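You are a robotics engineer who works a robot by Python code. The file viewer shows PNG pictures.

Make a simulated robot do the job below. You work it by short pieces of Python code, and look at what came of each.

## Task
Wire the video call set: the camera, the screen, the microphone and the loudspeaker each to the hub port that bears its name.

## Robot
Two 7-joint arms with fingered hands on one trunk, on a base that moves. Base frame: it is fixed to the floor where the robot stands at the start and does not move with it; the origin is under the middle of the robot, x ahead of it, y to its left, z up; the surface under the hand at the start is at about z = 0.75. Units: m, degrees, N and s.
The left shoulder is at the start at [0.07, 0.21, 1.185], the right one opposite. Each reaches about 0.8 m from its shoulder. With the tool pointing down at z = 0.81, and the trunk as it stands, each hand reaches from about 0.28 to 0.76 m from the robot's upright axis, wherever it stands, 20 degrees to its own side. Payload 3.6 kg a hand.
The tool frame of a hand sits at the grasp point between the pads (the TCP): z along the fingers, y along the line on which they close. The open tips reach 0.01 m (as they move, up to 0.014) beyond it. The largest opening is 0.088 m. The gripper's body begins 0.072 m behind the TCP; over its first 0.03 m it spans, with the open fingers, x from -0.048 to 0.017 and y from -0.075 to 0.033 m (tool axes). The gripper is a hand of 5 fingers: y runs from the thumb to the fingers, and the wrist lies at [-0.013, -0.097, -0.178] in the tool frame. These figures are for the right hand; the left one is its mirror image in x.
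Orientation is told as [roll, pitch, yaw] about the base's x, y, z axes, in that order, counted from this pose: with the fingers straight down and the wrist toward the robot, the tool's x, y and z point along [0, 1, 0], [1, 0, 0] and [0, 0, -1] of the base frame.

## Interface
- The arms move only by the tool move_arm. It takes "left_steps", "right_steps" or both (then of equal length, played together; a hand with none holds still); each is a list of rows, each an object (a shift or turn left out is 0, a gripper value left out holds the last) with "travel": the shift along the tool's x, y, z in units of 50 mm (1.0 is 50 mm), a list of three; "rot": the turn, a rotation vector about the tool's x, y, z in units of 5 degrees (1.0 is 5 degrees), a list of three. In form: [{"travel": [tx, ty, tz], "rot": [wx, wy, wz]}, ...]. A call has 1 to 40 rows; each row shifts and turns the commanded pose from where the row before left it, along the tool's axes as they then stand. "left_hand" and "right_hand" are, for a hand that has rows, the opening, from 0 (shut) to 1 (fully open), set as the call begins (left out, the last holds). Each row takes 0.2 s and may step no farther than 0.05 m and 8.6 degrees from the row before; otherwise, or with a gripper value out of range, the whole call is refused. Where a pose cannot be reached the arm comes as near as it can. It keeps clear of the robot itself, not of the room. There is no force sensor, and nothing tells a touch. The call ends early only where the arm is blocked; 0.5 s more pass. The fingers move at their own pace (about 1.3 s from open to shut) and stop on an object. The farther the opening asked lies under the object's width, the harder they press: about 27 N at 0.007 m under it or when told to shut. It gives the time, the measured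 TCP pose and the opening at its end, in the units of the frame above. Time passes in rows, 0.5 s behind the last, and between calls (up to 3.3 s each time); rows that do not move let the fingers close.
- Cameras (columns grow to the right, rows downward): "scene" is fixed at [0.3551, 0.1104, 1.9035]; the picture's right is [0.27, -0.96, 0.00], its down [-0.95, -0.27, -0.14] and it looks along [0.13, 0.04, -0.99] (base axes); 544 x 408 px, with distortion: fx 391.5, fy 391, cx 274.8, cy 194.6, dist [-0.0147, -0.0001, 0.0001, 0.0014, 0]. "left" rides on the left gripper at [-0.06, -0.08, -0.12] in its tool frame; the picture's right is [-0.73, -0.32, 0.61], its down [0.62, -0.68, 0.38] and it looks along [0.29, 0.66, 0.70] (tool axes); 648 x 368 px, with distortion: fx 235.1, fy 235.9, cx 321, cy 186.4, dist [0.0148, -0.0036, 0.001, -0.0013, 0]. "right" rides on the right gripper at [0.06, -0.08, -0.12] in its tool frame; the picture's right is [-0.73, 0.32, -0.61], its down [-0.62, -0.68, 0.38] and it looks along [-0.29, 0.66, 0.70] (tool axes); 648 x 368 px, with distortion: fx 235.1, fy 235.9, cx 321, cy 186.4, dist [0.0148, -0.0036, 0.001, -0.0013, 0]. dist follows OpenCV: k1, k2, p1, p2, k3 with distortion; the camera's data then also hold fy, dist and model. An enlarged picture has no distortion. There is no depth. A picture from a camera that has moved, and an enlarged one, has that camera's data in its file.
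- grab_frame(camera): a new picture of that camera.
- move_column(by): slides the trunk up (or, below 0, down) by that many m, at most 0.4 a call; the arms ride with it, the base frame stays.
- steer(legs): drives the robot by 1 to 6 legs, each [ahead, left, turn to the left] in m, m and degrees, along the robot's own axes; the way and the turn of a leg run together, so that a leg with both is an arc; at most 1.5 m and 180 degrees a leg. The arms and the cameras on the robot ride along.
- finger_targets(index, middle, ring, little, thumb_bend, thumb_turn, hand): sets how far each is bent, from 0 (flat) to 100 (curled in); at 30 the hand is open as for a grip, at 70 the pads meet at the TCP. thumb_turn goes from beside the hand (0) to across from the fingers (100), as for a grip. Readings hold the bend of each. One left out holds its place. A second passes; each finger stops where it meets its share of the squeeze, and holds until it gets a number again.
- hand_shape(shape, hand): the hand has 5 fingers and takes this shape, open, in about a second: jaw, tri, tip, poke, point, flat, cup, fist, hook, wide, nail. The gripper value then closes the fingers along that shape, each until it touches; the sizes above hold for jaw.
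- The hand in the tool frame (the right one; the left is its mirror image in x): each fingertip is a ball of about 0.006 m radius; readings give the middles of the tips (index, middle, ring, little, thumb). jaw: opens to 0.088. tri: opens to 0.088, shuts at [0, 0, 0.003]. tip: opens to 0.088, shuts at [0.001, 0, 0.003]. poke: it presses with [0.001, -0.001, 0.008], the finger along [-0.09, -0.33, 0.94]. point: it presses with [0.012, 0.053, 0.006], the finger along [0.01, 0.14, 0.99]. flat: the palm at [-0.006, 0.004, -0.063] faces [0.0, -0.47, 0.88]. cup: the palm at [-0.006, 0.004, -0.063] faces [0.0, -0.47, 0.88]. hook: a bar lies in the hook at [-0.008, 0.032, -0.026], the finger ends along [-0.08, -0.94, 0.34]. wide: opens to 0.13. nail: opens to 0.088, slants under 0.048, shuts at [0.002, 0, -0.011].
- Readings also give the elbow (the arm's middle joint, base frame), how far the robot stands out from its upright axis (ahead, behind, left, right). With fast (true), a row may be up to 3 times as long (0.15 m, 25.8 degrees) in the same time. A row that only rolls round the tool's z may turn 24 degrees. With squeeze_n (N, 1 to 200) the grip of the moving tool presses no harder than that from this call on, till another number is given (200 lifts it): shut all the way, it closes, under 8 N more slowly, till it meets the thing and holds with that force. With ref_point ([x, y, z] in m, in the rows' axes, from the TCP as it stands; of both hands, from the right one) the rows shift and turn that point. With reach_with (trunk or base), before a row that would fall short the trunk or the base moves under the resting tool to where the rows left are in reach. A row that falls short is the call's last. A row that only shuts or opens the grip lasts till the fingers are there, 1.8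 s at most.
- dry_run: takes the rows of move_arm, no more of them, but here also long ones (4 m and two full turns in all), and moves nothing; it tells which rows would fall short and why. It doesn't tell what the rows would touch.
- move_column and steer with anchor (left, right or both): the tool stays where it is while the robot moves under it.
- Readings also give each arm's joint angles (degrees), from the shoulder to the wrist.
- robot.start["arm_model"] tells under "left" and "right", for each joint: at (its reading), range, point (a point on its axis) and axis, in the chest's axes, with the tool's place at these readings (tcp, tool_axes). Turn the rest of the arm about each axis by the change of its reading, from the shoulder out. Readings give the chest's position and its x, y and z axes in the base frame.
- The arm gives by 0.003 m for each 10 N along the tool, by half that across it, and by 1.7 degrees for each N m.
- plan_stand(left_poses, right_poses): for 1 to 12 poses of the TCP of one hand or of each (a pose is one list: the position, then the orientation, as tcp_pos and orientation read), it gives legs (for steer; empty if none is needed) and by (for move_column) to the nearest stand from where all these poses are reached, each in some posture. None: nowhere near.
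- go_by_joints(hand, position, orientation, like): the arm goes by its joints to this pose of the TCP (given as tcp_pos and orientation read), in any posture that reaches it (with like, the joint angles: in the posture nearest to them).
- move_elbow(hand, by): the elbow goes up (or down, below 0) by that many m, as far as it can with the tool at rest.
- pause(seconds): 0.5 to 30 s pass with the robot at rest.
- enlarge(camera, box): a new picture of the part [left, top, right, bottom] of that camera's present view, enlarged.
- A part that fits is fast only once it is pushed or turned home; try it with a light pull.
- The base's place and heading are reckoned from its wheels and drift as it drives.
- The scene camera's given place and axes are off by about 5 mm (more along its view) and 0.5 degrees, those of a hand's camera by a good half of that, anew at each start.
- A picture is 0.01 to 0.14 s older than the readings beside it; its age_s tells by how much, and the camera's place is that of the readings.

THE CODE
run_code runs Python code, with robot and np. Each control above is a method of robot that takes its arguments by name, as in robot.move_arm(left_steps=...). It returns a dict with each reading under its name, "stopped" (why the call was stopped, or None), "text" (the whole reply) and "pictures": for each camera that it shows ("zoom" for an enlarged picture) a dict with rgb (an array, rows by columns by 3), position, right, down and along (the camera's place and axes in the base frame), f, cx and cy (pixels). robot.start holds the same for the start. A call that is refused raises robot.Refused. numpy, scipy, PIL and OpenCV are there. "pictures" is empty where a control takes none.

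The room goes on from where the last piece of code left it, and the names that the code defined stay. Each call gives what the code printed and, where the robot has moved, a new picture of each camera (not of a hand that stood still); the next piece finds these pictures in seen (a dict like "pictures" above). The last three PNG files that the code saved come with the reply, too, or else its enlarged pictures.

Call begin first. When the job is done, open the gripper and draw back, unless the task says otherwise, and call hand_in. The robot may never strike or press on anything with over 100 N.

Request:
begin()

```text
The code runs in /workdir/runs/start0.
time_s: 0.0
left_tcp_pos: [0.4381, 0.3631, 1.0979]
left_orientation: [-0.1, 0.1, -0.1]
left_gripper_width: 0.0876
left_shape: jaw
left_bend: [30.0, 30.0, 30.0, 30.0, 30.0, 97.0]
left_fingertips: [[-0.0055, 0.0493, 0.0024], [0.0092, 0.0497, 0.0033], [0.0237, 0.0494, -0.0003], [0.036, 0.0479, -0.0164], [0.0007, -0.0501, 0.0014]]
left_joint angles: [17.0, 87.1, 3.5, 125.0, 78.0, -78.1, 35.7]
left_elbow: [0.1028, 0.5184, 1.1787]
right_tcp_pos: [0.5626, -0.0808, 1.0186]
right_orientation: [-0.1, 0.0, -0.1]
right_gripper_width: 0.0876
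right_shape: jaw
right_bend: [30.0, 30.0, 30.0, 30.0, 30.0, 97.0]
right_fingertips: [[0.0049, 0.0493, 0.0026], [-0.0086, 0.0501, 0.0033], [-0.0228, 0.0497, -0.0002], [-0.0362, 0.0475, -0.0163], [-0.0001, -0.0505, 0.0011]]
right_joint angles: [89.3, 34.2, -86.8, 105.0, 54.9, -81.0, 72.8]
right_elbow: [0.3407, -0.3547, 1.1832]
trunk travel left (down, up): [-0.721, 0.219]
robot x, y, heading: [-0.0051, -0.0009, -0.1]
stands out: [0.627, 0.267, 0.585, 0.419]
chest position: [0.0029, -0.0001, 1.1851]
chest axes: [[1.0, 0.0, -0.0025], [0.0, 1.0, -0.001], [0.0025, 0.001, 1.0]]
at 0 s; pictures: scene, right, left
```

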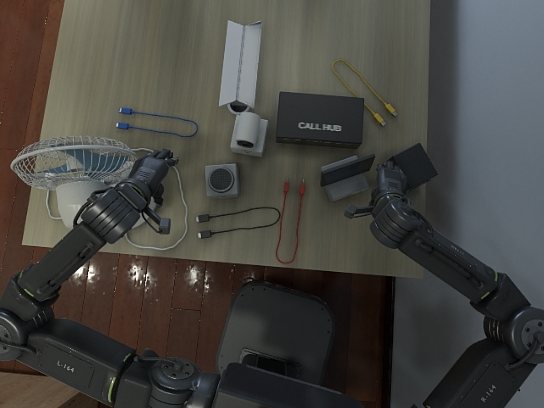

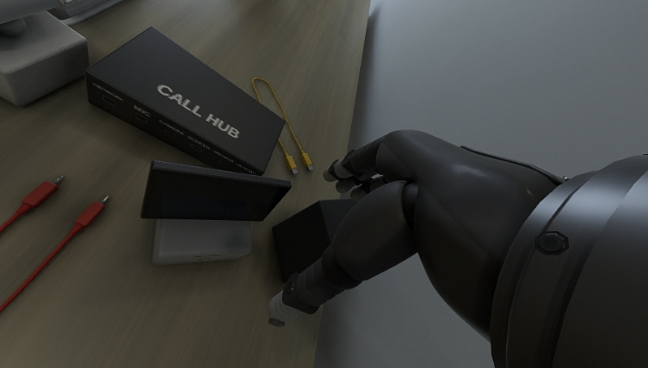

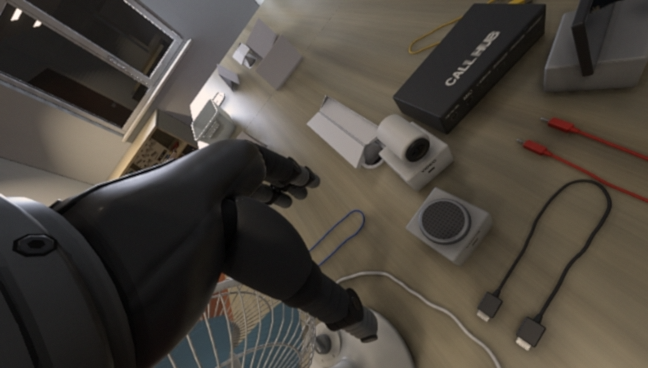

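```python
import pickle, json
print(robot.start.keys())
print(robot.start['text'][:200])
for k,v in robot.start['pictures'].items():
    print(k,{a:(b if a!='rgb' else b.shape) for a,b in v.items()})
print(json.dumps(robot.start['arm_model'],default=str)[:3000])
from PIL import Image
def save(p,name):
    Image.fromarray(np.asarray(p['rgb']).astype(np.uint8)).save(name)
r=robot.enlarge(camera='scene',box=[190,60,330,165]); save(r['pictures']['zoom'],'a.png'); print({a:(b if a!='rgb' else b.shape) for a,b in r['pictures']['zoom'].items()})
r=robot.enlarge(camera='scene',box=[300,110,450,222]); save(r['pictures']['zoom'],'b.png')
r=robot.enlarge(camera='scene',box=[180,150,330,270]); save(r['pictures']['zoom'],'c.png')
```

```text
dict_keys(['stopped', 'text', 'time_s', 'left_tcp_pos', 'left_orientation', 'left_gripper_width', 'left_shape', 'left_bend', 'left_fingertips', 'left_joint angles', 'left_elbow', 'right_tcp_pos', 'right_orientation', 'right_gripper_width', 'right_shape', 'right_bend', 'right_fingertips', 'right_joint angles', 'right_elbow', 'trunk travel left (down, up)', 'robot x, y, heading', 'stands out', 'chest position', 'chest axes', 'pictures', 'arm_model'])
time_s: 0.0
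left_tcp_pos: [0.4381, 0.3631, 1.0979]
left_orientation: [-0.1, 0.1, -0.1]
left_gripper_width: 0.0876
left_shape: jaw
left_bend: [30.0, 30.0, 30.0, 30.0, 30.0, 97.0]
left_fingertips: [[-0.
scene {'position': array([0.3551, 0.1104, 1.9035]), 'right': array([ 0.2686, -0.9632,  0.    ]), 'down': array([-0.9538, -0.266 , -0.1399]), 'along': array([ 0.1348,  0.0376, -0.9902]), 'f': 391.5, 'cx': 274.8, 'cy': 194.6, 'fy': 391.0, 'dist': array([-0.0147, -0.0001,  0.0001,  0.0014,  0.    ]), 'model': 'radial', 'age_s': 0.033, 'rgb': (408, 544, 3)}
right {'position': array([ 0.4826, -0.0207,  1.1393]), 'right': array([ 0.3233, -0.7266,  0.6063]), 'down': array([-0.682 , -0.6231, -0.383 ]), 'along': array([ 0.656 , -0.2898, -0.6969]), 'f': 235.1, 'cx': 321.0, 'cy': 186.4, 'fy': 235.9, 'dist': array([ 0.0148, -0.0036,  0.001 , -0.0013,  0.    ]), 'model': 'radial', 'age_s': 0.023, 'rgb': (368, 648, 3)}
left {'position': array([0.3603, 0.303 , 1.2183]), 'right': array([-0.3221, -0.7278, -0.6054]), 'down': array([-0.6826,  0.6216, -0.3841]), 'along': array([ 0.6559,  0.2896, -0.6971]), 'f': 235.1, 'cx': 321.0, 'cy': 186.4, 'fy': 235.9, 'dist': array([ 0.0148, -0.0036,  0.001 , -0.0013,  0.    ]), 'model': 'radial', 'age_s': 0.018, 'rgb': (368, 648, 3)}
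{"left": {"at": [16.96, 87.06, 3.51, 125.01, 77.99, -78.09, 35.7], "range": [[-66.0, 170.0], [-23.0, 147.0], [-147.0, 147.0], [2.0, 144.0], [-164.0, 164.0], [-81.0, 81.0], [-172.0, 172.0]], "point": [[0.0671, 0.1412, 0.0005], [0.0671, 0.2091, 0.0005], [0.0685, 0.301, -0.0039], [0.0989, 0.5156, -0.0039], [0.1856, 0.4863, 0.0302], [0.3357, 0.3733, 0.0928], [0.369, 0.3733, 0.049]], "axis": [[0.0, -1.0, -0.001], [0.9558, -0.0003, 0.294], [-0.0151, -0.9987, 0.048], [0.3517, -0.0502, -0.9348], [-0.758, 0.5706, -0.3158], [-0.4641, -0.8122, -0.3536], [-0.6049, -0.0011, 0.7963]], "slides": [false, false, false, false, false, false, false], "tcp": [0.4333, 0.3609, -0.0847], "tool_axes": [[-0.0007, 1.0, 0.0008], [1.0, 0.0007, 0.0038], [0.0038, 0.0008, -1.0]]}, "right": {"at": [89.28, 34.15, -86.77, 105.0, 54.93, -80.97, 72.83], "range": [[-66.0, 170.0], [-23.0, 147.0], [-147.0, 147.0], [2.0, 144.0], [-164.0, 164.0], [-81.0, 81.0], [-172.0, 172.0]], "point": [[0.0671, -0.1435, 0.0002], [0.0671, -0.2115, 0.0001], [0.1432, -0.2631, -0.0007], [0.3373, -0.3596, -0.0011], [0.3953, -0.2813, 0.0038], [0.4602, -0.0945, 0.0141], [0.4935, -0.0945, -0.0297]], "axis": [[0.0, -1.0, -0.001], [-0.0101, 0.001, -0.9999], [0.8275, -0.5614, -0.009], [-0.0215, -0.0476, 0.9986], [0.3278, 0.9433, 0.052], [0.7607, -0.2961, 0.5776], [0.6047, 0.0001, -0.7964]], "slides": [false, false, false, false, false, false, false], "tcp": [0.5577, -0.0818, -0.1633], "tool_axes": [[0.0008, 1.0, 0.0007], [1.0, -0.0008, 0.0036], [0.0036, 0.0007, -1.0]]}}
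{'position': array([0.3551, 0.1104, 1.9035]), 'right': array([ 0.2686, -0.9632,  0.    ]), 'down': array([-0.9538, -0.266 , -0.1399]), 'along': array([ 0.1348,  0.0376, -0.9902]), 'f': 1517.4, 'cx': 329.9, 'cy': 524.1, 'age_s': 0.033, 'rgb': (410, 544, 3)}
at 0 s; pictures: a.png, b.png, c.png
```

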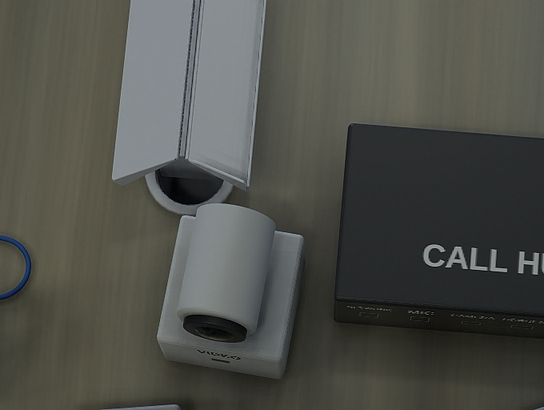

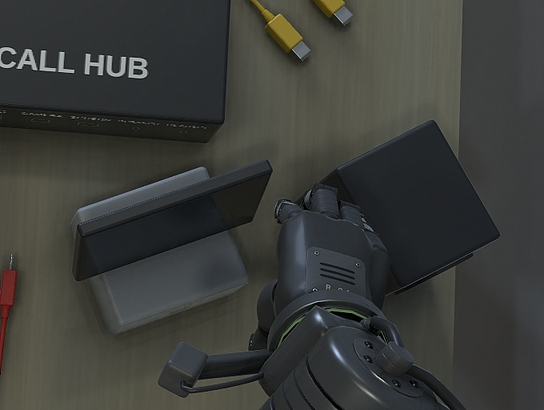

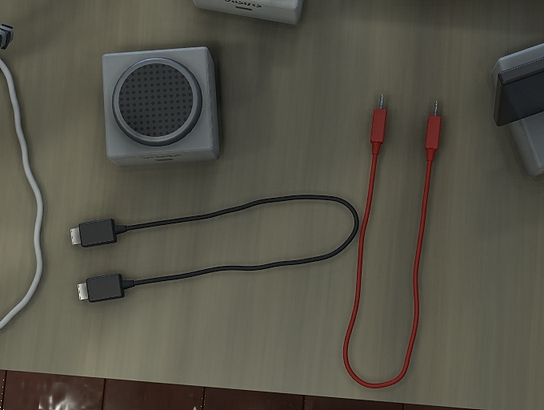

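```python
import time
def zoom(cam,box,name):
    r=robot.enlarge(camera=cam,box=list(map(int,box))); p=r['pictures']['zoom']; save(p,name); return p
z1=zoom('right',[80,60,200,150],'a.png')
z2=zoom('right',[160,100,280,190],'b.png')
z3=zoom('right',[130,150,330,280],'c.png')
```

```text
at 0 s; pictures: a.png, b.png, c.png
```

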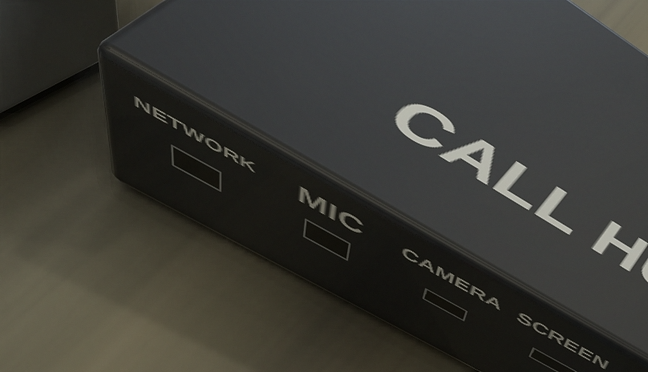

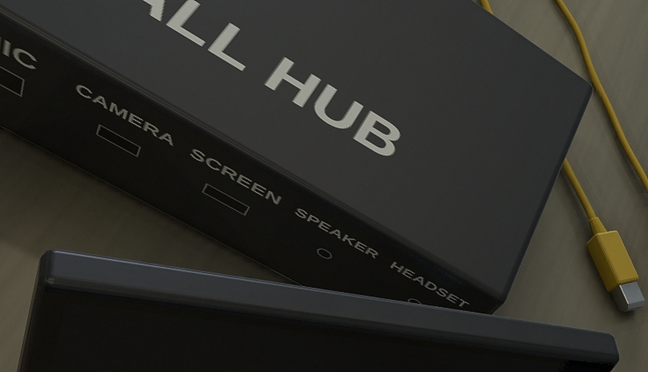

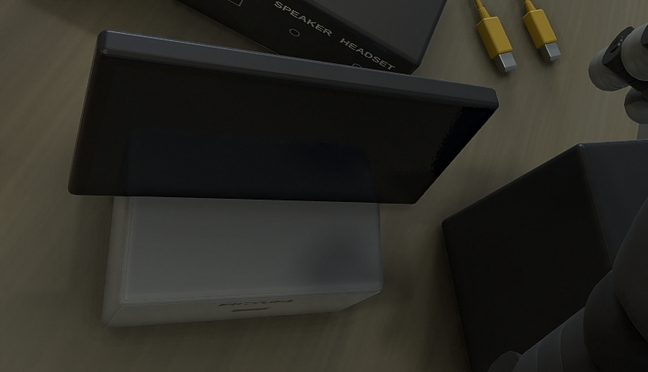

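```python
z1=zoom('left',[380,100,510,270],'a.png')
z2=zoom('left',[420,20,560,140],'b.png')
z3=zoom('left',[450,270,580,365],'c.png')
```

```text
at 0 s; pictures: a.png, b.png, c.png
```

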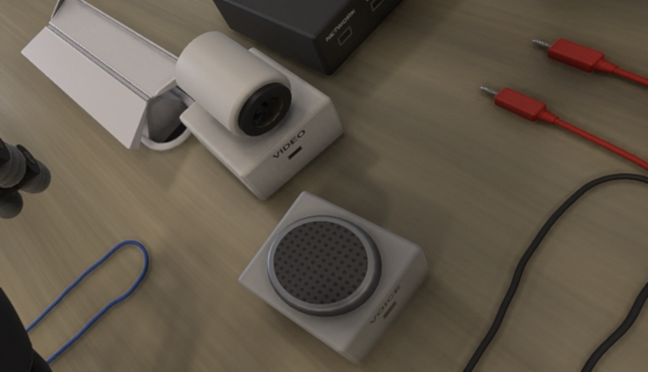

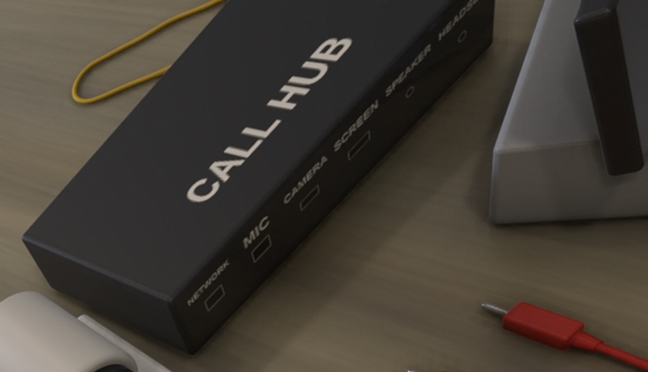

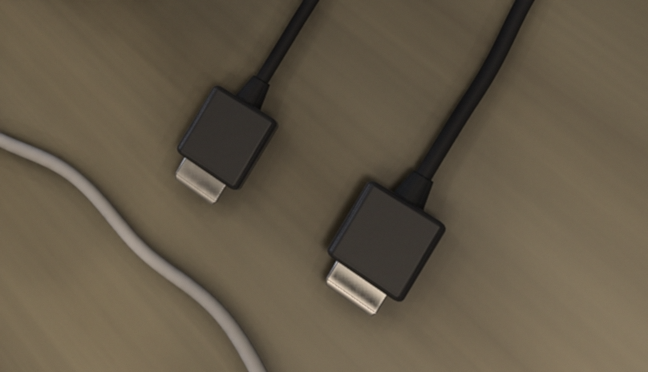

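```python
lib = r'''
import numpy as np, cv2, pickle, time
from PIL import Image, ImageDraw
from scipy.spatial.transform import Rotation as Rot
R0=np.array([[0,1,0],[1,0,0],[0,0,-1.]]).T
def R_of(o): return Rot.from_euler('xyz',o,degrees=True).as_matrix()@R0
def o_of(R): return Rot.from_matrix(R@R0.T).as_euler('xyz',degrees=True)
def unit(v): v=np.asarray(v,float); return v/np.linalg.norm(v)
def Rax(ax,deg): return Rot.from_rotvec(unit(ax)*np.radians(deg)).as_matrix()
def Rz(d): return Rax([0,0,1],d)
def save(p,name):
    a=p['rgb'] if isinstance(p,dict) else p
    Image.fromarray(np.asarray(a).astype(np.uint8)).save(name)
def camR(p):
    M=np.array([p['right'],p['down'],p['along']],float)
    U,_,V=np.linalg.svd(M); return U@V
def Kd(p):
    K=np.array([[p['f'],0,p['cx']],[0,p.get('fy',p['f']),p['cy']],[0,0,1.]])
    return K,np.asarray(p.get('dist',np.zeros(5)),float)
def ray(p,uv):
    K,d=Kd(p)
    n=cv2.undistortPoints(np.array([[uv]],float),K,d)[0,0]
    return np.asarray(p['position'],float),unit(camR(p).T@np.array([n[0],n[1],1]))
def onz(p,uv,z):
    o,d=ray(p,uv); return o+d*(z-o[2])/d[2]
def onplane(p,uv,P,n):
    o,d=ray(p,uv); return o+d*((np.asarray(P)-o)@n)/(d@n)
def proj(p,X):
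    K,d=Kd(p); X=np.atleast_2d(np.asarray(X,float))
    Xc=(X-np.asarray(p['position']))@camR(p).T
    uv,_=cv2.projectPoints(Xc,np.zeros(3),np.zeros(3),K,d)
    uv=uv[:,0]; return uv[0] if len(uv)==1 else uv
def tri(obs):
    A=np.zeros((3,3));b=np.zeros(3)
    rs=[ray(p,uv) for p,uv in obs]
    for o,d in rs:
        M=np.eye(3)-np.outer(d,d);A+=M;b+=M@o
    X=np.linalg.solve(A,b)
    return X,[float(np.linalg.norm(np.cross(X-o,d))) for o,d in rs]
np.set_printoptions(precision=4,suppress=True,linewidth=150)
'''
open('lib.py','w').write(lib); exec(lib)
S0=robot.start['pictures']['scene']
pts={'tableFL':(22,244),'tableFR':(423,278),'tableR2':(430,5),'black1':(203,218),'black2':(205,235),'blackloop':(280,215),'red1':(286,187),'red2':(302,188),'redloop':(286,263),
'blue1':(126,110),'blue2':(123,125),'blueloop':(198,128),'yel1':(379,118),'yel2':(391,110),'yelloop':(337,62),'hubFL':(276,142),'hubFR':(359,149),'micFL':(208,197),'micFR':(239,195),'camFL':(232,153),'camFR':(262,157),'scrFL':(331,203),'scrFR':(368,189),'fan':(85,205)}
for k,v in pts.items(): print(k,onz(S0,v,0.755))
z1=zoom('scene',[110,95,170,140],'a.png')
z2=zoom('scene',[355,85,415,130],'b.png')
z3=zoom('scene',[180,0,330,130],'c.png')
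```

```text
tableFL [0.1708 0.8299 0.755 ]
tableFR [ 0.392  -0.3222  0.755 ]
tableR2 [ 1.235  -0.1586  0.755 ]
black1 [0.3877 0.3388 0.755 ]
black2 [0.3416 0.3185 0.755 ]
blackloop [0.4571 0.123  0.755 ]
red1 [0.5424 0.1281 0.755 ]
red2 [0.5522 0.0815 0.755 ]
redloop [0.3274 0.0691 0.755 ]
blue1 [0.6416 0.6647 0.755 ]
blue2 [0.5938 0.6581 0.755 ]
blueloop [0.6459 0.4341 0.755 ]
yel1 [ 0.8243 -0.0885  0.755 ]
yel2 [ 0.8591 -0.118   0.755 ]
yelloop [0.9661 0.0797 0.755 ]
hubFL [0.6672 0.1937 0.755 ]
hubFR [ 0.7134 -0.053   0.755 ]
micFL [0.4513 0.3428 0.755 ]
micFR [0.4818 0.2559 0.755 ]
camFL [0.5988 0.3121 0.755 ]
camFR [0.6111 0.2217 0.755 ]
scrFL [ 0.5318 -0.0126  0.755 ]
scrFR [ 0.6019 -0.108   0.755 ]
fan [0.3301 0.6883 0.755 ]
at 0 s; pictures: a.png, b.png, c.png
```

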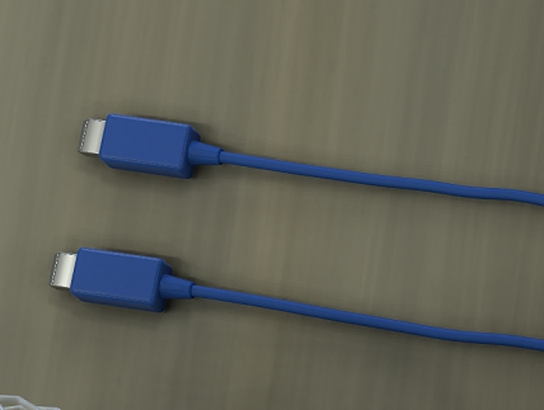

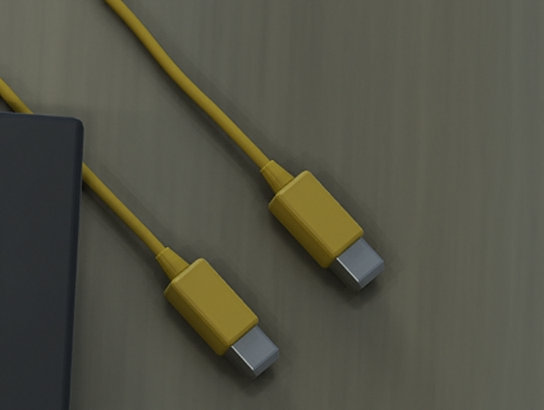

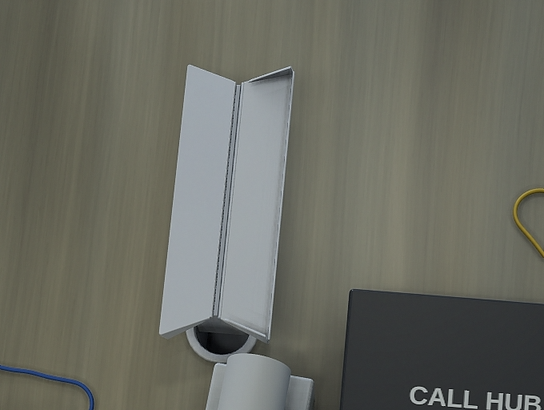

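```python
lib2 = r'''
AM=robot.start['arm_model']
ST={'last':robot.start}
def upd(r):
    if 'left_tcp_pos' in r: ST['last']=r
    if r.get('stopped'): print('STOPPED:',r['stopped'])
    return r
def pose(h,r=None):
    r=r or ST['last']; return np.array(r[h+'_tcp_pos'],float),R_of(r[h+'_orientation'])
def joints(h): return np.array(ST['last'][h+'_joint angles'],float)
def chest(r=None):
    r=r or ST['last']; return np.array(r['chest position'],float),np.array(r['chest axes'],float).T
def show(h=None):
    r=ST['last']
    for hh in ([h] if h else ['left','right']):
        print(hh,r[hh+'_tcp_pos'],r[hh+'_orientation'],'w',r[hh+'_gripper_width'],'q',r[hh+'_joint angles'],'elb',r[hh+'_elbow'])
    print('t',r['time_s'],'base',r['robot x, y, heading'],'chest',r['chest position'])
def fk(h,q):
    m=AM[h]; Rr=np.eye(3); t=np.zeros(3); pts=[];axs=[]
    for i in range(7):
        a=unit(m['axis'][i]); p=np.array(m['point'][i])
        pts.append(Rr@p+t); axs.append(Rr@a)
        Ri=Rax(a,q[i]-m['at'][i]); t=t+Rr@(p-Ri@p); Rr=Rr@Ri
    return Rr@np.array(m['tcp'])+t, Rr@np.array(m['tool_axes']).T, np.array(pts), np.array(axs)
def ik(h,P,R,q0,ch=None,it=80,margin=3):
    c,C=ch or chest(); P=C.T@(np.asarray(P)-c); R=C.T@R
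    lo,hi=np.array(AM[h]['range']).T; lo=lo+margin; hi=hi-margin
    q=np.clip(np.array(q0,float),lo,hi)
    for k in range(it):
        p,Rr,pts,axs=fk(h,q)
        e=np.r_[P-p,0.3*Rot.from_matrix(R@Rr.T).as_rotvec()]
        if np.linalg.norm(e)<2e-4: break
        J=np.r_[np.cross(axs,p-pts).T,0.3*axs.T]
        act=np.ones(7)
        for _ in range(3):
            Ja=J*act; dq=np.degrees(Ja.T@np.linalg.solve(Ja@Ja.T+1e-4*np.eye(6),e))
            bad=((q>=hi)&(dq>0))|((q<=lo)&(dq<0))
            if not bad.any(): break
            act[bad]=0
        q=np.clip(q+dq*min(1,15/max(1e-9,np.abs(dq).max())),lo,hi)
    return q,float(np.linalg.norm(e)),(C@pts.T).T+c
def rows_to(P0,Ra,P1,Rb,step=0.02,rstep=5.,n=None):
    rv=Rot.from_matrix(Ra.T@Rb).as_rotvec()
    n=n or int(max(1,np.ceil(np.linalg.norm(P1-P0)/step),np.ceil(np.degrees(np.linalg.norm(rv))/rstep)))
    rows=[]
    for i in range(n):
        Ri=Ra@Rot.from_rotvec(rv*i/n).as_matrix()
        rows.append({'travel':[float(x) for x in Ri.T@(P1-P0)/n/0.05],'rot':[float(x) for x in np.degrees(rv)/n/5]})
    return rows
def path_rows(h,wps,step=0.02,rstep=5.):
    P,R=pose(h); rows=[]
    for P1,R1 in wps:
        P1=np.asarray(P1,float); R1=R if R1 is None else (R1 if np.shape(R1)==(3,3) else R_of(R1))
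        rows+=rows_to(P,R,P1,R1,step,rstep); P,R=P1,R1
    return rows,P,R
def dry(h,wps):
    rows,_,_=path_rows(h,wps,0.2,30)
    return robot.dry_run(**{h+'_steps':rows})['text']
PICS=[]
def go(h,wps,step=0.025,rstep=6.,quiet=False,**kw):
    rows,P,R=path_rows(h,wps,step,rstep)
    for i in range(0,len(rows),40):
        r=upd(robot.move_arm(**{h+'_steps':rows[i:i+40]},**kw))
        if r.get('stopped'): break
    p,Rr=pose(h); e=P-p; er=np.degrees(Rot.from_matrix(R@Rr.T).as_rotvec())
    if not quiet or np.linalg.norm(e)>0.004: print(h,'at',p,o_of(Rr).round(1),'err mm',(e*1000).round(1),'deg',er.round(1),'w',r[h+'_gripper_width'],'q',r[h+'_joint angles'])
    return r
def zoom(cam,box,name=None):
    r=robot.enlarge(camera=cam,box=[int(round(b)) for b in box]); p=r['pictures']['zoom']
    if name: save(p,name)
    return tag(p,cam)
def tag(p,cam):
    p=dict(p); p['cam']=cam
    if cam!='scene': p['tcp']=pose(cam)
    p['base']=ST['last']['robot x, y, heading']; p['t']=ST['last']['time_s']
    return p
def grab(cam,name=None):
    r=upd(robot.grab_frame(camera=cam)); p=tag(r['pictures'][cam],cam)
    if name: save(p,name)
    return p
def bright(a,g=0.55):
    a=np.asarray(a['rgb'] if isinstance(a,dict) else a).astype(float)/255
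    a=a/max(np.percentile(a,99.7),0.2)
    return (np.clip(a,0,1)**g*255).astype(np.uint8)
'''
open('lib2.py','w').write(lib2); exec(lib2)
Rr0=robot.start['pictures']['right']; Ll0=robot.start['pictures']['left']
print('screen top L',tri([(S0,(320.5,172.5)),(Rr0,(151,162))]))
print('screen top R',tri([(S0,(375,154.5)),(Rr0,(291,180))]))
print('spk top corner',tri([(S0,(390.5,157.5)),(Rr0,(319,200))]))
print('hub top FL',tri([(S0,(276.3,136.5)),(Rr0,(86,71)),(Ll0,(445,119))]))
print('hub top BL',tri([(S0,(279.5,91.5)),(Rr0,(152,26)),(Ll0,(393,97))]))
print('red tip1',tri([(S0,(285.8,177.8)),(Rr0,(63,176)),(Ll0,(520,142))]))
print('red tip2',tri([(S0,(301.0,179.3)),(Rr0,(108,197)),(Ll0,(541,119))]))
for h in ['left','right']:
    p,R,pts,axs=fk(h,joints(h)); c,C=chest(); print(C@p+c,pose(h)[0])
r=robot.grab_frame(camera='scene'); print(r.keys()); print(r['text'])
z=zoom('scene',[0,110,200,260],'a.png')
```

```text
screen top L (array([0.5843, 0.0461, 0.903 ]), [0.005968819939640189, 0.005968819939640246])
screen top R (array([ 0.6556, -0.0703,  0.9307]), [0.00038734146765793926, 0.00038734146765793937])
spk top corner (array([ 0.6574, -0.1107,  0.9334]), [0.0008441112010783375, 0.000844111201078499])
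hub top FL (array([0.6659, 0.1872, 0.8217]), [0.005279648009730273, 0.007116155159999966, 0.007048912453058289])
hub top BL (array([0.7985, 0.2147, 0.8246]), [0.005213562191773083, 0.004626527219336358, 0.002523454230422703])
red tip1 (array([0.5709, 0.1295, 0.7614]), [0.007068862424773271, 0.0075262758173363685, 0.005501071490738091])
red tip2 (array([0.5787, 0.0836, 0.7639]), [0.008497462691422536, 0.006766957891419761, 0.00328658955600507])
[0.436  0.3609 1.0992] [0.4381 0.3631 1.0979]
[ 0.5604 -0.0827  1.0205] [ 0.5626 -0.0808  1.0186]
dict_keys(['stopped', 'text', 'taken', 'pictures'])
taken
at 0 s; pictures: a.png
```

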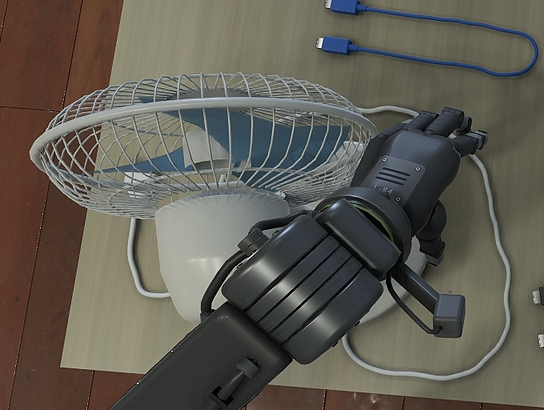

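```python
print(dry('right',[([0.40,-0.28,1.0],[0,0,25])]))
print(dry('left',[([0.36,0.28,1.0],[0,0,-15])]))
r=go('right',[([0.45,-0.2,1.03],[0,0,15]),([0.40,-0.28,1.0],[0,0,25])])
r=go('left',[([0.40,0.28,1.08],[0,0,-10]),([0.36,0.28,1.0],[0,0,-15])])
print(r['text']); print(r['pictures'].keys())
```

```text
every row is in reach
right fingertips at the last pose, as now bent (base frame): [[0.441, -0.255, 0.999], [0.448, -0.267, 0.998], [0.454, -0.28, 1.001], [0.458, -0.292, 1.017], [0.354, -0.301, 1.0]]
left hand would fall short: row 1 (row 1: joint 4 at its end (1 is at the shoulder); short by 0.026 m and 3.0 degrees; the last pose is in reach with the trunk moved by -0.1 m; with reach_with the robot looks for a place from which the rows are in reach)
left fingertips at the last pose, as now bent (base frame): [[0.405, 0.262, 0.998], [0.409, 0.275, 0.997], [0.413, 0.289, 1.0], [0.414, 0.302, 1.016], [0.31, 0.292, 0.999]]
STOPPED: stopped in row 6 (right hand): the arm was blocked; the commanded pose is now the measured one
right at [ 0.5066 -0.1361  1.0249] [0.  0.  7.7] err mm [-106.6 -143.9  -24.9] deg [ 0.   0.  17.3] w 0.0878 q [98.7, 51.3, -96.7, 121.9, 60.4, -71.3, 69.3]
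left at [0.3796 0.2786 1.0406] [ -0.2   0.4 -12.4] err mm [-19.6   1.4 -40.6] deg [ 0.1 -0.4 -2.6] w 0.0876 q [22.3, 99.0, -18.3, 144.2, 72.6, -58.0, 46.5]
time_s: 4.4
left_tcp_pos: [0.3796, 0.2786, 1.0406]
left_orientation: [-0.2, 0.4, -12.4]
left_gripper_width: 0.0876
left_shape: jaw
left_bend: [30.0, 30.0, 30.0, 30.0, 30.0, 97.0]
left_fingertips: [[-0.0055, 0.0493, 0.0024], [0.0092, 0.0497, 0.0033], [0.0237, 0.0494, -0.0003], [0.036, 0.0479, -0.0164], [0.0007, -0.0501, 0.0014]]
left_joint angles: [22.3, 99.0, -18.3, 144.2, 72.6, -58.0, 46.5]
left_elbow: [0.0775, 0.5157, 1.2364]
left hand out of reach, approached as far as the arm can: row 7 (row 7: joint 4 at its end (1 is at the shoulder); short by 0.02 m and 1.0 degrees)
right_tcp_pos: [0.508, -0.1328, 1.0234]
right_orientation: [0.2, -0.2, 7.8]
right_gripper_width: 0.0878
right_shape: jaw
right_bend: [30.0, 30.0, 30.0, 30.0, 30.0, 97.0]
right_fingertips: [[0.0049, 0.0493, 0.0026], [-0.0086, 0.0501, 0.0033], [-0.0228, 0.0497, -0.0002], [-0.0362, 0.0475, -0.0163], [-0.0001, -0.0505, 0.0011]]
right_joint angles: [97.9, 50.4, -97.0, 121.5, 59.3, -71.0, 70.1]
right_elbow: [0.2856, -0.4238, 1.2181]
left joints allow a turn about the tool's z of: [70.0, 0.0]
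trunk travel left (down, up): [-0.721, 0.219]
robot x, y, heading: [-0.0051, -0.0005, 0.1]
stands out: [0.572, 0.267, 0.589, 0.49]
chest position: [0.0018, 0.0032, 1.1912]
chest axes: [[1.0, 0.0028, -0.0022], [-0.0028, 1.0, -0.0023], [0.0022, 0.0023, 1.0]]
dict_keys([])
at 4 s; pictures: scene, right, left
```

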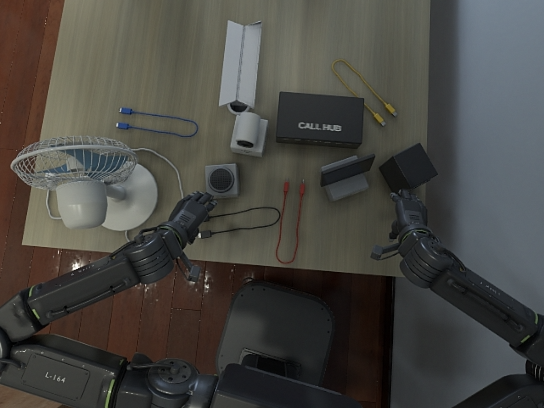

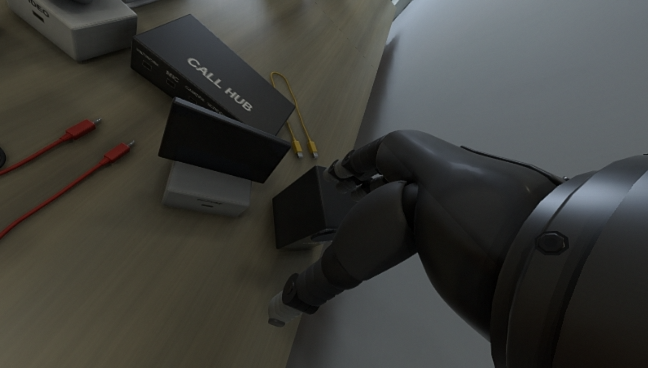

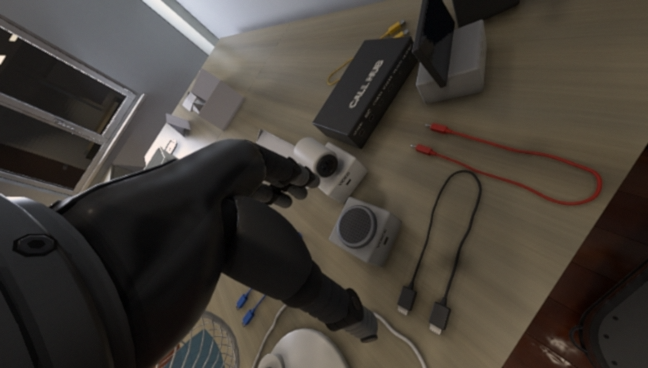

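```python
S1=grab('scene')
for uv in [(394,280),(393,400),(392,340)]: print(uv,onz(S1,uv,0.0),onz(S1,uv,0.08))
for uv in [(423,278),(430,5),(22,244),(60,2)]: print(uv,onz(S1,uv,0.755))
z=zoom('scene',[370,230,544,408]); save(bright(z),'a.png')
z=zoom('scene',[400,0,544,150]); save(bright(z),'b.png')
R1=grab('right'); save(bright(R1),'c.png')
```

```text
(394, 280) [ 0.3701 -0.4752  0.    ] [ 0.3695 -0.4505  0.08  ]
(393, 400) [-0.1586 -0.5952  0.    ] [-0.137  -0.5655  0.08  ]
(392, 340) [ 0.099  -0.5294  0.    ] [ 0.1098 -0.5025  0.08  ]
(423, 278) [ 0.392  -0.3222  0.755 ]
(430, 5) [ 1.235  -0.1586  0.755 ]
(22, 244) [0.1708 0.8299 0.755 ]
(60, 2) [0.9293 0.9893 0.755 ]
at 4 s; pictures: a.png, b.png, c.png
```

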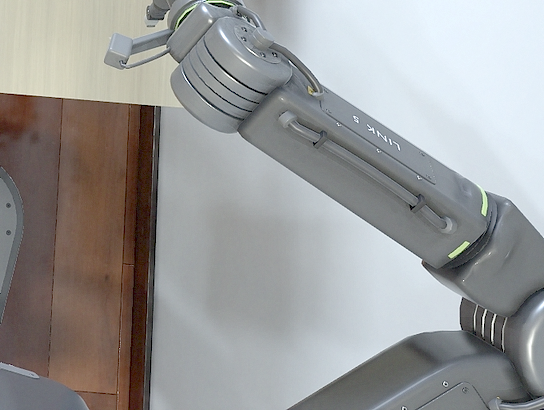

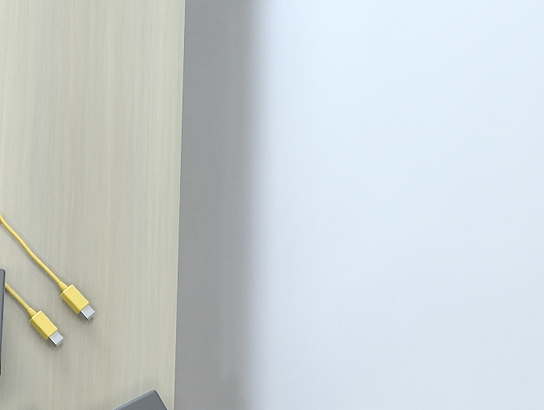

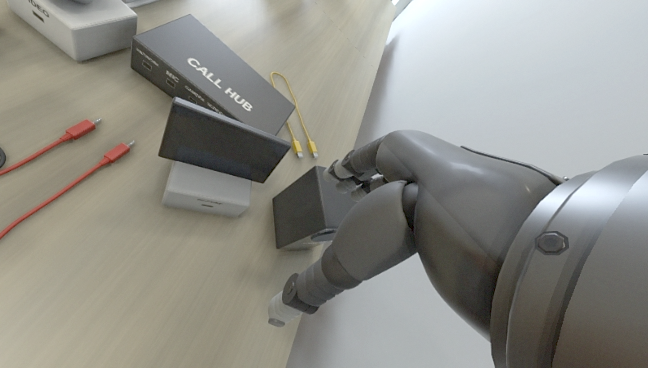

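```python
TH=11.2
U=np.array([np.cos(np.radians(TH)),np.sin(np.radians(TH)),0]); V=np.array([-U[1],U[0],0]); Z=np.array([0,0,1.])
def uvz(P): P=np.asarray(P); return np.stack([P@U,P@V,P[...,2]],-1)
def xyz(u,v=None,z=None):
    if v is None: u,v,z=u
    return u*U+v*V+z*Z
print('fan base',uvz(onz(S1,(124,197),0.775)))
for z in [0.9,0.95,1.0,1.05]:
    print(z,uvz(onz(S1,(73,163),z)),'L',uvz(onz(S1,(11,165),z)),'R',uvz(onz(S1,(136,160),z)),'motor back',uvz(onz(S1,(83,228),z)))
for z in [1.05,1.1,1.15,1.2]: print(z,'top',uvz(onz(S1,(73,146),z)))
z=zoom('scene',[0,120,200,270]); save(bright(z,0.8),'a.png')
z=zoom('left',[430,220,648,368]); save(bright(z),'b.png')
z=zoom('right',[230,140,380,280]); save(bright(z),'c.png')
```

```text
fan base [0.4881 0.49   0.775 ]
0.9 [0.5545 0.5868 0.9   ] L [0.5367 0.7514 0.9   ] R [0.575  0.4213 0.9   ] motor back [0.3869 0.5355 0.9   ]
0.95 [0.5453 0.5596 0.95  ] L [0.5284 0.7159 0.95  ] R [0.5648 0.4023 0.95  ] motor back [0.3861 0.5108 0.95  ]
1.0 [0.5361 0.5323 1.    ] L [0.5201 0.6804 1.    ] R [0.5546 0.3832 1.    ] motor back [0.3852 0.486  1.    ]
1.05 [0.5269 0.505  1.05  ] L [0.5118 0.6449 1.05  ] R [0.5443 0.3642 1.05  ] motor back [0.3844 0.4613 1.05  ]
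1.05 top [0.5657 0.5109 1.05  ]
1.1 top [0.5543 0.4833 1.1   ]
1.15 top [0.5428 0.4557 1.15  ]
1.2 top [0.5313 0.428  1.2   ]
at 4 s; pictures: a.png, b.png, c.png
```

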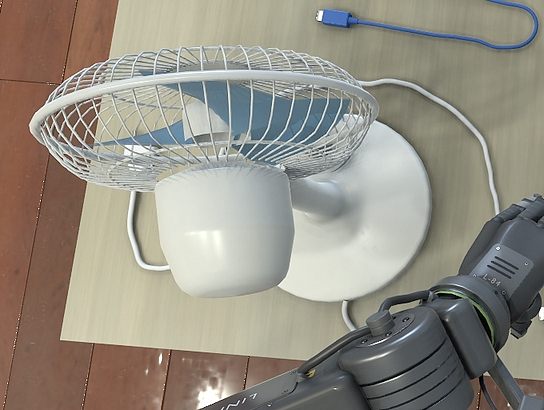

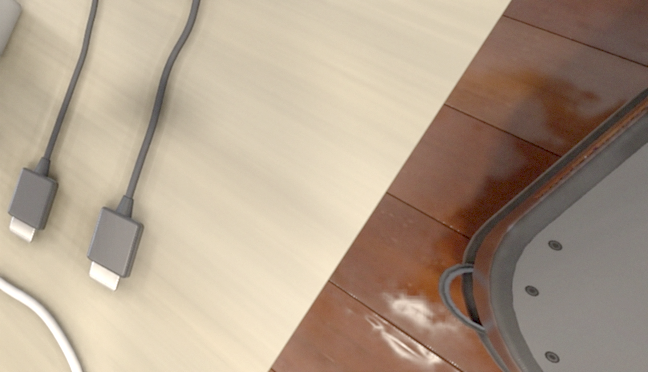

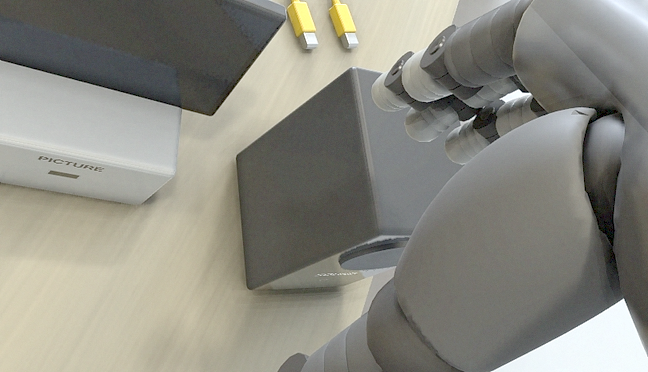

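```python
lib3 = r'''
def Rgrip(h,dirdeg,tilt):
    # plug points along heading dirdeg (deg from table u), index side toward the plug tip, hand leaned back by tilt
    a=np.radians(dirdeg+TH); d=np.array([np.cos(a),np.sin(a),0]); t=np.radians(tilt)
    z=np.sin(t)*d-np.cos(t)*Z; f=np.cos(t)*d+np.sin(t)*Z
    x=f if h=='right' else -f
    return np.array([x,np.cross(z,x),z]).T
def mkchest(u,v,hd,z): return xyz(u,v,z),Rz(hd+TH)
def boxd(p,c,half,ang=0):
    q=(p-np.asarray(c))@Rz(ang); d=np.abs(q)-np.asarray(half)
    return np.linalg.norm(np.maximum(d,0),axis=-1)+np.minimum(d.max(-1),0)
BOX={'fanhead':((0.525,0.49,1.07),(0.06,0.145,0.145),0),'fanmotor':((0.44,0.48,1.06),(0.07,0.06,0.07),0),'fanbase':((0.49,0.49,0.85),(0.1,0.1,0.1),0),
 'table':((0.9,0.2,0.73),(0.575,0.595,0.03),0),'hub':((0.755,-0.065,0.79),(0.065,0.125,0.035),0),
 'screen':((0.607,-0.135,0.85),(0.012,0.075,0.085),22),'screenbase':((0.585,-0.145,0.785),(0.045,0.06,0.03),25),
 'speaker':((0.605,-0.275,0.845),(0.05,0.05,0.09),30),'camera':((0.69,0.14,0.82),(0.05,0.046,0.07),0),'mic':((0.555,0.21,0.79),(0.046,0.046,0.04),8),
 'plate':((0.9,0.17,0.85),(0.14,0.06,0.10),0)}
def spheres(h,q,ch):
    c,C=ch; p,R,pts,axs=fk(h,q); pts=pts@C.T+c; p=C@p+c; R=C@R
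    s=1 if h=='right' else -1; S=[]
    for t in np.linspace(0.3,1,4): S.append((*(pts[1]*(1-t)+pts[3]*t),0.065))
    for t in np.linspace(0.2,1,5): S.append((*(pts[3]*(1-t)+pts[5]*t),0.055))
    for x,y,z,r in [(-0.013,-0.064,-0.134,0.042),(-0.013,-0.035,-0.095,0.04),(-0.013,0.0,-0.055,0.036),(0.06,-0.08,-0.12,0.02),(0.03,-0.085,-0.14,0.015)]:
        S.append((*(p+R@np.array([s*x,y,z])),r))
    return np.array(S)
def clear(h,q,ch=None,n=None):
    S=spheres(h,q,ch or chest())[:n]; P=uvz(S[:,:3]); r=S[:,3]
    out={'wall':float((P[:,1]+0.525-r).min())}
    for k,(c,hf,a) in BOX.items(): out[k]=float((boxd(P,c,hf,a)-r).min())
    return out
def mclear(h,q,ch=None,n=None):
    o=clear(h,q,ch,n); k=min(o,key=o.get); return round(o[k],3),k
def jmargin(h,q):
    lo,hi=np.array(AM[h]['range']).T; return float(np.minimum(q-lo,hi-q).min())
def iks(h,P,R,ch=None,n=25,seed=0):
    rng=np.random.default_rng(seed); lo,hi=np.array(AM[h]['range']).T; out=[]; ch=ch or chest()
    for i in range(n):
        q,e,pts=ik(h,P,R,rng.uniform(lo*0.8,hi*0.8),ch,it=60)
        if e<1e-3: out.append((jmargin(h,q),mclear(h,q,ch,9),q,uvz(pts[3])))
    return out
def best(h,P,R,ch=None,n=25,k=2):
    o=iks(h,P,R,ch,n); o.sort(key=lambda s:-min(s[0]/20,s[1][0]/0.06))
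    return o[:k]
def pb(o):
    if not o: print('   none')
    for m,c,q,e in o: print('   m%.0f'%m,c,q.round(0),'elb',e.round(2))
'''
open('lib3.py','w').write(lib3); exec(lib3)
print(mclear('right',joints('right')),mclear('left',joints('left')))
t=time.time()
for ch in [mkchest(0.1,0.08,0,1.185),mkchest(0.15,0.08,0,1.28)]:
  print('chest',uvz(ch[0]))
  for name,h,p,d in [('hubMIC','right',(0.67,-0.005),0),('hubSPK','right',(0.67,-0.125),0),('scr','right',(0.525,-0.18),25),('spk','right',(0.54,-0.31),30),('cam','left',(0.625,0.145),-3),('mic','left',(0.495,0.2),8),('red','right',(0.55,0.0),0),('black','right',(0.42,0.25),90)]:
    print(name,h); pb(best(h,xyz(*p,0.785),Rgrip(h,d,20),ch,n=16))
print(time.time()-t)
```

```text
(-0.013, 'wall') (0.098, 'fanhead')
chest [0.1   0.08  1.185]
hubMIC right
   none
hubSPK right
   none
scr right
   m5 (0.104, 'screen') [-10. -18.  10. 121. -32. -68.  54.] elb [ 0.14 -0.04  0.89]
   m4 (0.104, 'screen') [-12.  -0.  -1. 121. -27. -77.  71.] elb [ 0.13 -0.13  0.88]
spk right
   m19 (0.04, 'wall') [ 42.  75. -83. 114.  13. -62. 137.] elb [ 0.24 -0.42  1.11]
   m7 (0.054, 'speaker') [ 89. -16. 139. 114.  -7. -48. -82.] elb [ 0.47 -0.06  1.16]
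cam left
   none
mic left
   m3 (0.018, 'fanhead') [  94.   -2. -144.  105.   80.  -78. -145.] elb [0.47 0.26 1.19]
red right
   m3 (0.083, 'mic') [  93.   -6. -142.   93.   79.  -78. -159.] elb [ 0.47 -0.08  1.18]
black right
   m4 (0.101, 'table') [   7.   -3.  -67.  103.  157.   77. -107.] elb [ 0.21 -0.09  0.88]
   m3 (0.124, 'screen') [  72.  -10. -124.  103. -158.   78.  -36.] elb [ 0.45 -0.05  1.08]
chest [0.15 0.08 1.28]
hubMIC right
   none
hubSPK right
   m4 (-0.019, 'screen') [ 13. -19.   7.  73. 120.  69. -75.] elb [ 0.31 -0.03  1.  ]
   m5 (-0.019, 'screen') [ 12. -11.  -4.  73. 129.  76. -70.] elb [ 0.31 -0.07  0.99]
scr right
   m8 (0.104, 'screen') [-16.  28. -25. 111. 156.  73. -69.] elb [ 0.17 -0.26  1.01]
   m7 (0.104, 'screen') [-21. -16.  10. 111. -32. -50.  65.] elb [ 0.14 -0.05  0.99]
spk right
   m25 (0.054, 'speaker') [-13.  56. -29. 104.  -6. -56. 122.] elb [ 0.2  -0.38  1.09]
   m11 (0.054, 'speaker') [ -8. -12.  37. 104.  -2. -49.  27.] elb [ 0.2  -0.08  0.98]
cam left
   m3 (0.042, 'fanhead') [  74.   -8. -143.   69.   70.  -75. -169.] elb [0.5  0.23 1.18]
mic left
   none
red right
   none
black right
   m19 (0.133, 'table') [ -1.  -2. -69.  89. -33. -62.  84.] elb [ 0.22 -0.1   0.97]
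   m15 (0.133, 'table') [  2.  -0. -73.  89. 149.  65. -92.] elb [ 0.24 -0.1   0.97]
23.649161338806152
at 4 s; pictures: none, as the robot has not moved
```

```python
r=go('right',[([0.56,-0.07,1.04],[0,0,0])])
print(mclear('right',joints('right')),uvz(np.array(r['right_elbow'])))
print(dry('left',[([0.42,0.2,1.04],[0,0,-25])]))
r=go('left',[([0.42,0.2,1.04],[0,0,-25])])
print(mclear('left',joints('left')))
for s in ['tip','nail','tri','fist','flat']:
    r=upd(robot.hand_shape(shape=s,hand='left')); print(s,r['left_bend'],r['left_fingertips'],r['left_gripper_width'])
r=upd(robot.hand_shape(shape='tip',hand='left'))
```

```text
right at [ 0.5578 -0.0723  1.0414] [ 0.1 -0.3  0.1] err mm [ 2.2  2.3 -1.4] deg [-0.1  0.3 -0.1] w 0.0878 q [107.0, 32.2, -105.7, 105.8, 64.8, -70.3, 80.6]
(0.053, 'wall') [ 0.2646 -0.4081  1.2621]
every row is in reach
left fingertips at the last pose, as now bent (base frame): [[0.461, 0.175, 1.037], [0.468, 0.187, 1.036], [0.474, 0.2, 1.039], [0.477, 0.212, 1.055], [0.373, 0.221, 1.038]]
left at [0.4184 0.2    1.04  ] [  0.3   0.1 -25.2] err mm [1.6 0.  0. ] deg [-0.3  0.   0.2] w 0.0876 q [49.1, 66.4, -37.7, 138.2, 66.9, -81.0, 36.7]
(0.024, 'fanmotor')
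tip [30.0, 92.0, 93.0, 93.0, 33.0, 97.0] [[0.0003, 0.0493, 0.0017], [0.0073, -0.0033, -0.0378], [0.0211, -0.0054, -0.0428], [0.0316, -0.0068, -0.0483], [0.0007, -0.0501, 0.0014]] 0.0882
nail [30.0, 93.0, 95.0, 96.0, 30.0, 97.0] [[0.0003, 0.0493, 0.0017], [0.0075, -0.0025, -0.0387], [0.0214, -0.0067, -0.0457], [0.0314, -0.0073, -0.0511], [0.0007, -0.0501, 0.0014]] 0.0882
tri [30.0, 35.0, 95.0, 96.0, 30.0, 97.0] [[-0.0071, 0.0503, 0.0019], [0.0062, 0.045, 0.004], [0.0214, -0.0067, -0.0457], [0.0314, -0.0073, -0.0511], [0.0007, -0.0501, 0.0014]] 0.0838
fist [99.0, 97.0, 96.0, 97.0, 87.0, 65.0] [[-0.0043, -0.0057, -0.0475], [0.0084, -0.0071, -0.0439], [0.0214, -0.0089, -0.0467], [0.0324, -0.0093, -0.052], [-0.017, 0.017, -0.0157]] 0.0003
flat [7.0, 6.0, 8.0, 15.0, 34.0, 15.0] [[-0.0092, 0.0749, -0.0145], [0.0094, 0.0822, -0.0087], [0.0272, 0.0733, -0.0127], [0.0471, 0.0554, -0.0224], [-0.0357, 0.0473, -0.0392]] 0.0808
at 15 s; pictures: scene, right, left
```

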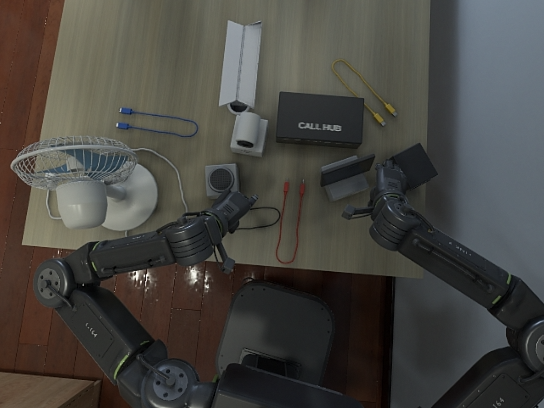

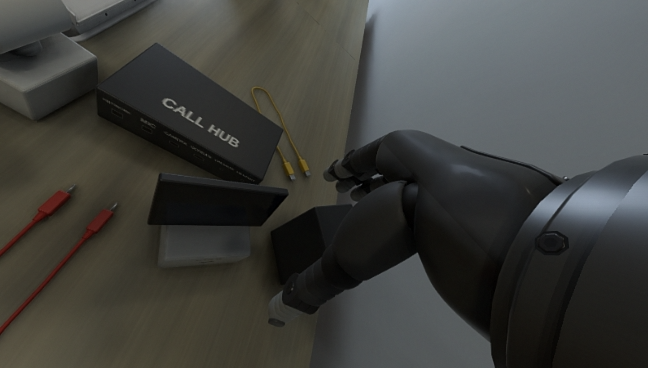

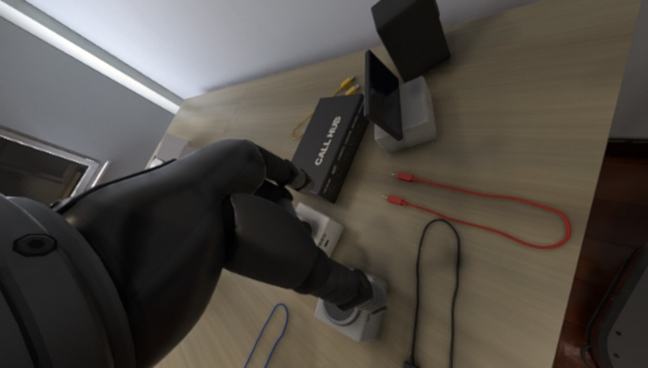

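```python
z=zoom('scene',[0,280,200,408]); save(bright(z),'a.png')
z=zoom('scene',[180,250,400,408]); save(bright(z),'b.png')
S2=grab('scene')
for zz in [0,0.4,0.75]: print(zz,[uvz(onz(S2,p,zz)).round(2) for p in [(0,372),(101,381),(99,405)]])
for zz in [0.1,0.3]: print(zz,[uvz(onz(S2,p,zz)).round(2) for p in [(245,283),(325,297),(218,360)]])
z=zoom('left',[0,60,260,260]); save(bright(z,0.8),'c.png')
show()
```

```text
0 [array([-0.3 ,  1.28,  0.  ]), array([-0.29,  0.8 ,  0.  ]), array([-0.4 ,  0.79,  0.  ])]
0.4 [array([-0.16,  1.02,  0.4 ]), array([-0.15,  0.64,  0.4 ]), array([-0.24,  0.63,  0.4 ])]
0.75 [array([-0.03,  0.79,  0.75]), array([-0.03,  0.5 ,  0.75]), array([-0.1 ,  0.5 ,  0.75])]
0.1 [array([0.21, 0.16, 0.1 ]), array([ 0.18, -0.2 ,  0.1 ]), array([-0.13,  0.25,  0.1 ])]
0.3 [array([0.23, 0.15, 0.3 ]), array([ 0.2 , -0.17,  0.3 ]), array([-0.07,  0.23,  0.3 ])]
left [0.4184, 0.2001, 1.0399] [0.3, 0.1, -25.2] w 0.0834 q [49.1, 66.5, -37.7, 138.2, 66.9, -81.0, 36.7] elb [0.1881, 0.4818, 1.117]
right [0.5575, -0.0725, 1.0413] [0.1, -0.3, 0.1] w 0.0878 q [107.2, 32.3, -105.7, 106.0, 64.9, -70.5, 80.6] elb [0.335, -0.348, 1.2649]
t 14.7 base [-0.0051, -0.0005, 0.1] chest [0.0029, 0.0004, 1.1895]
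at 15 s; pictures: a.png, b.png, c.png
```

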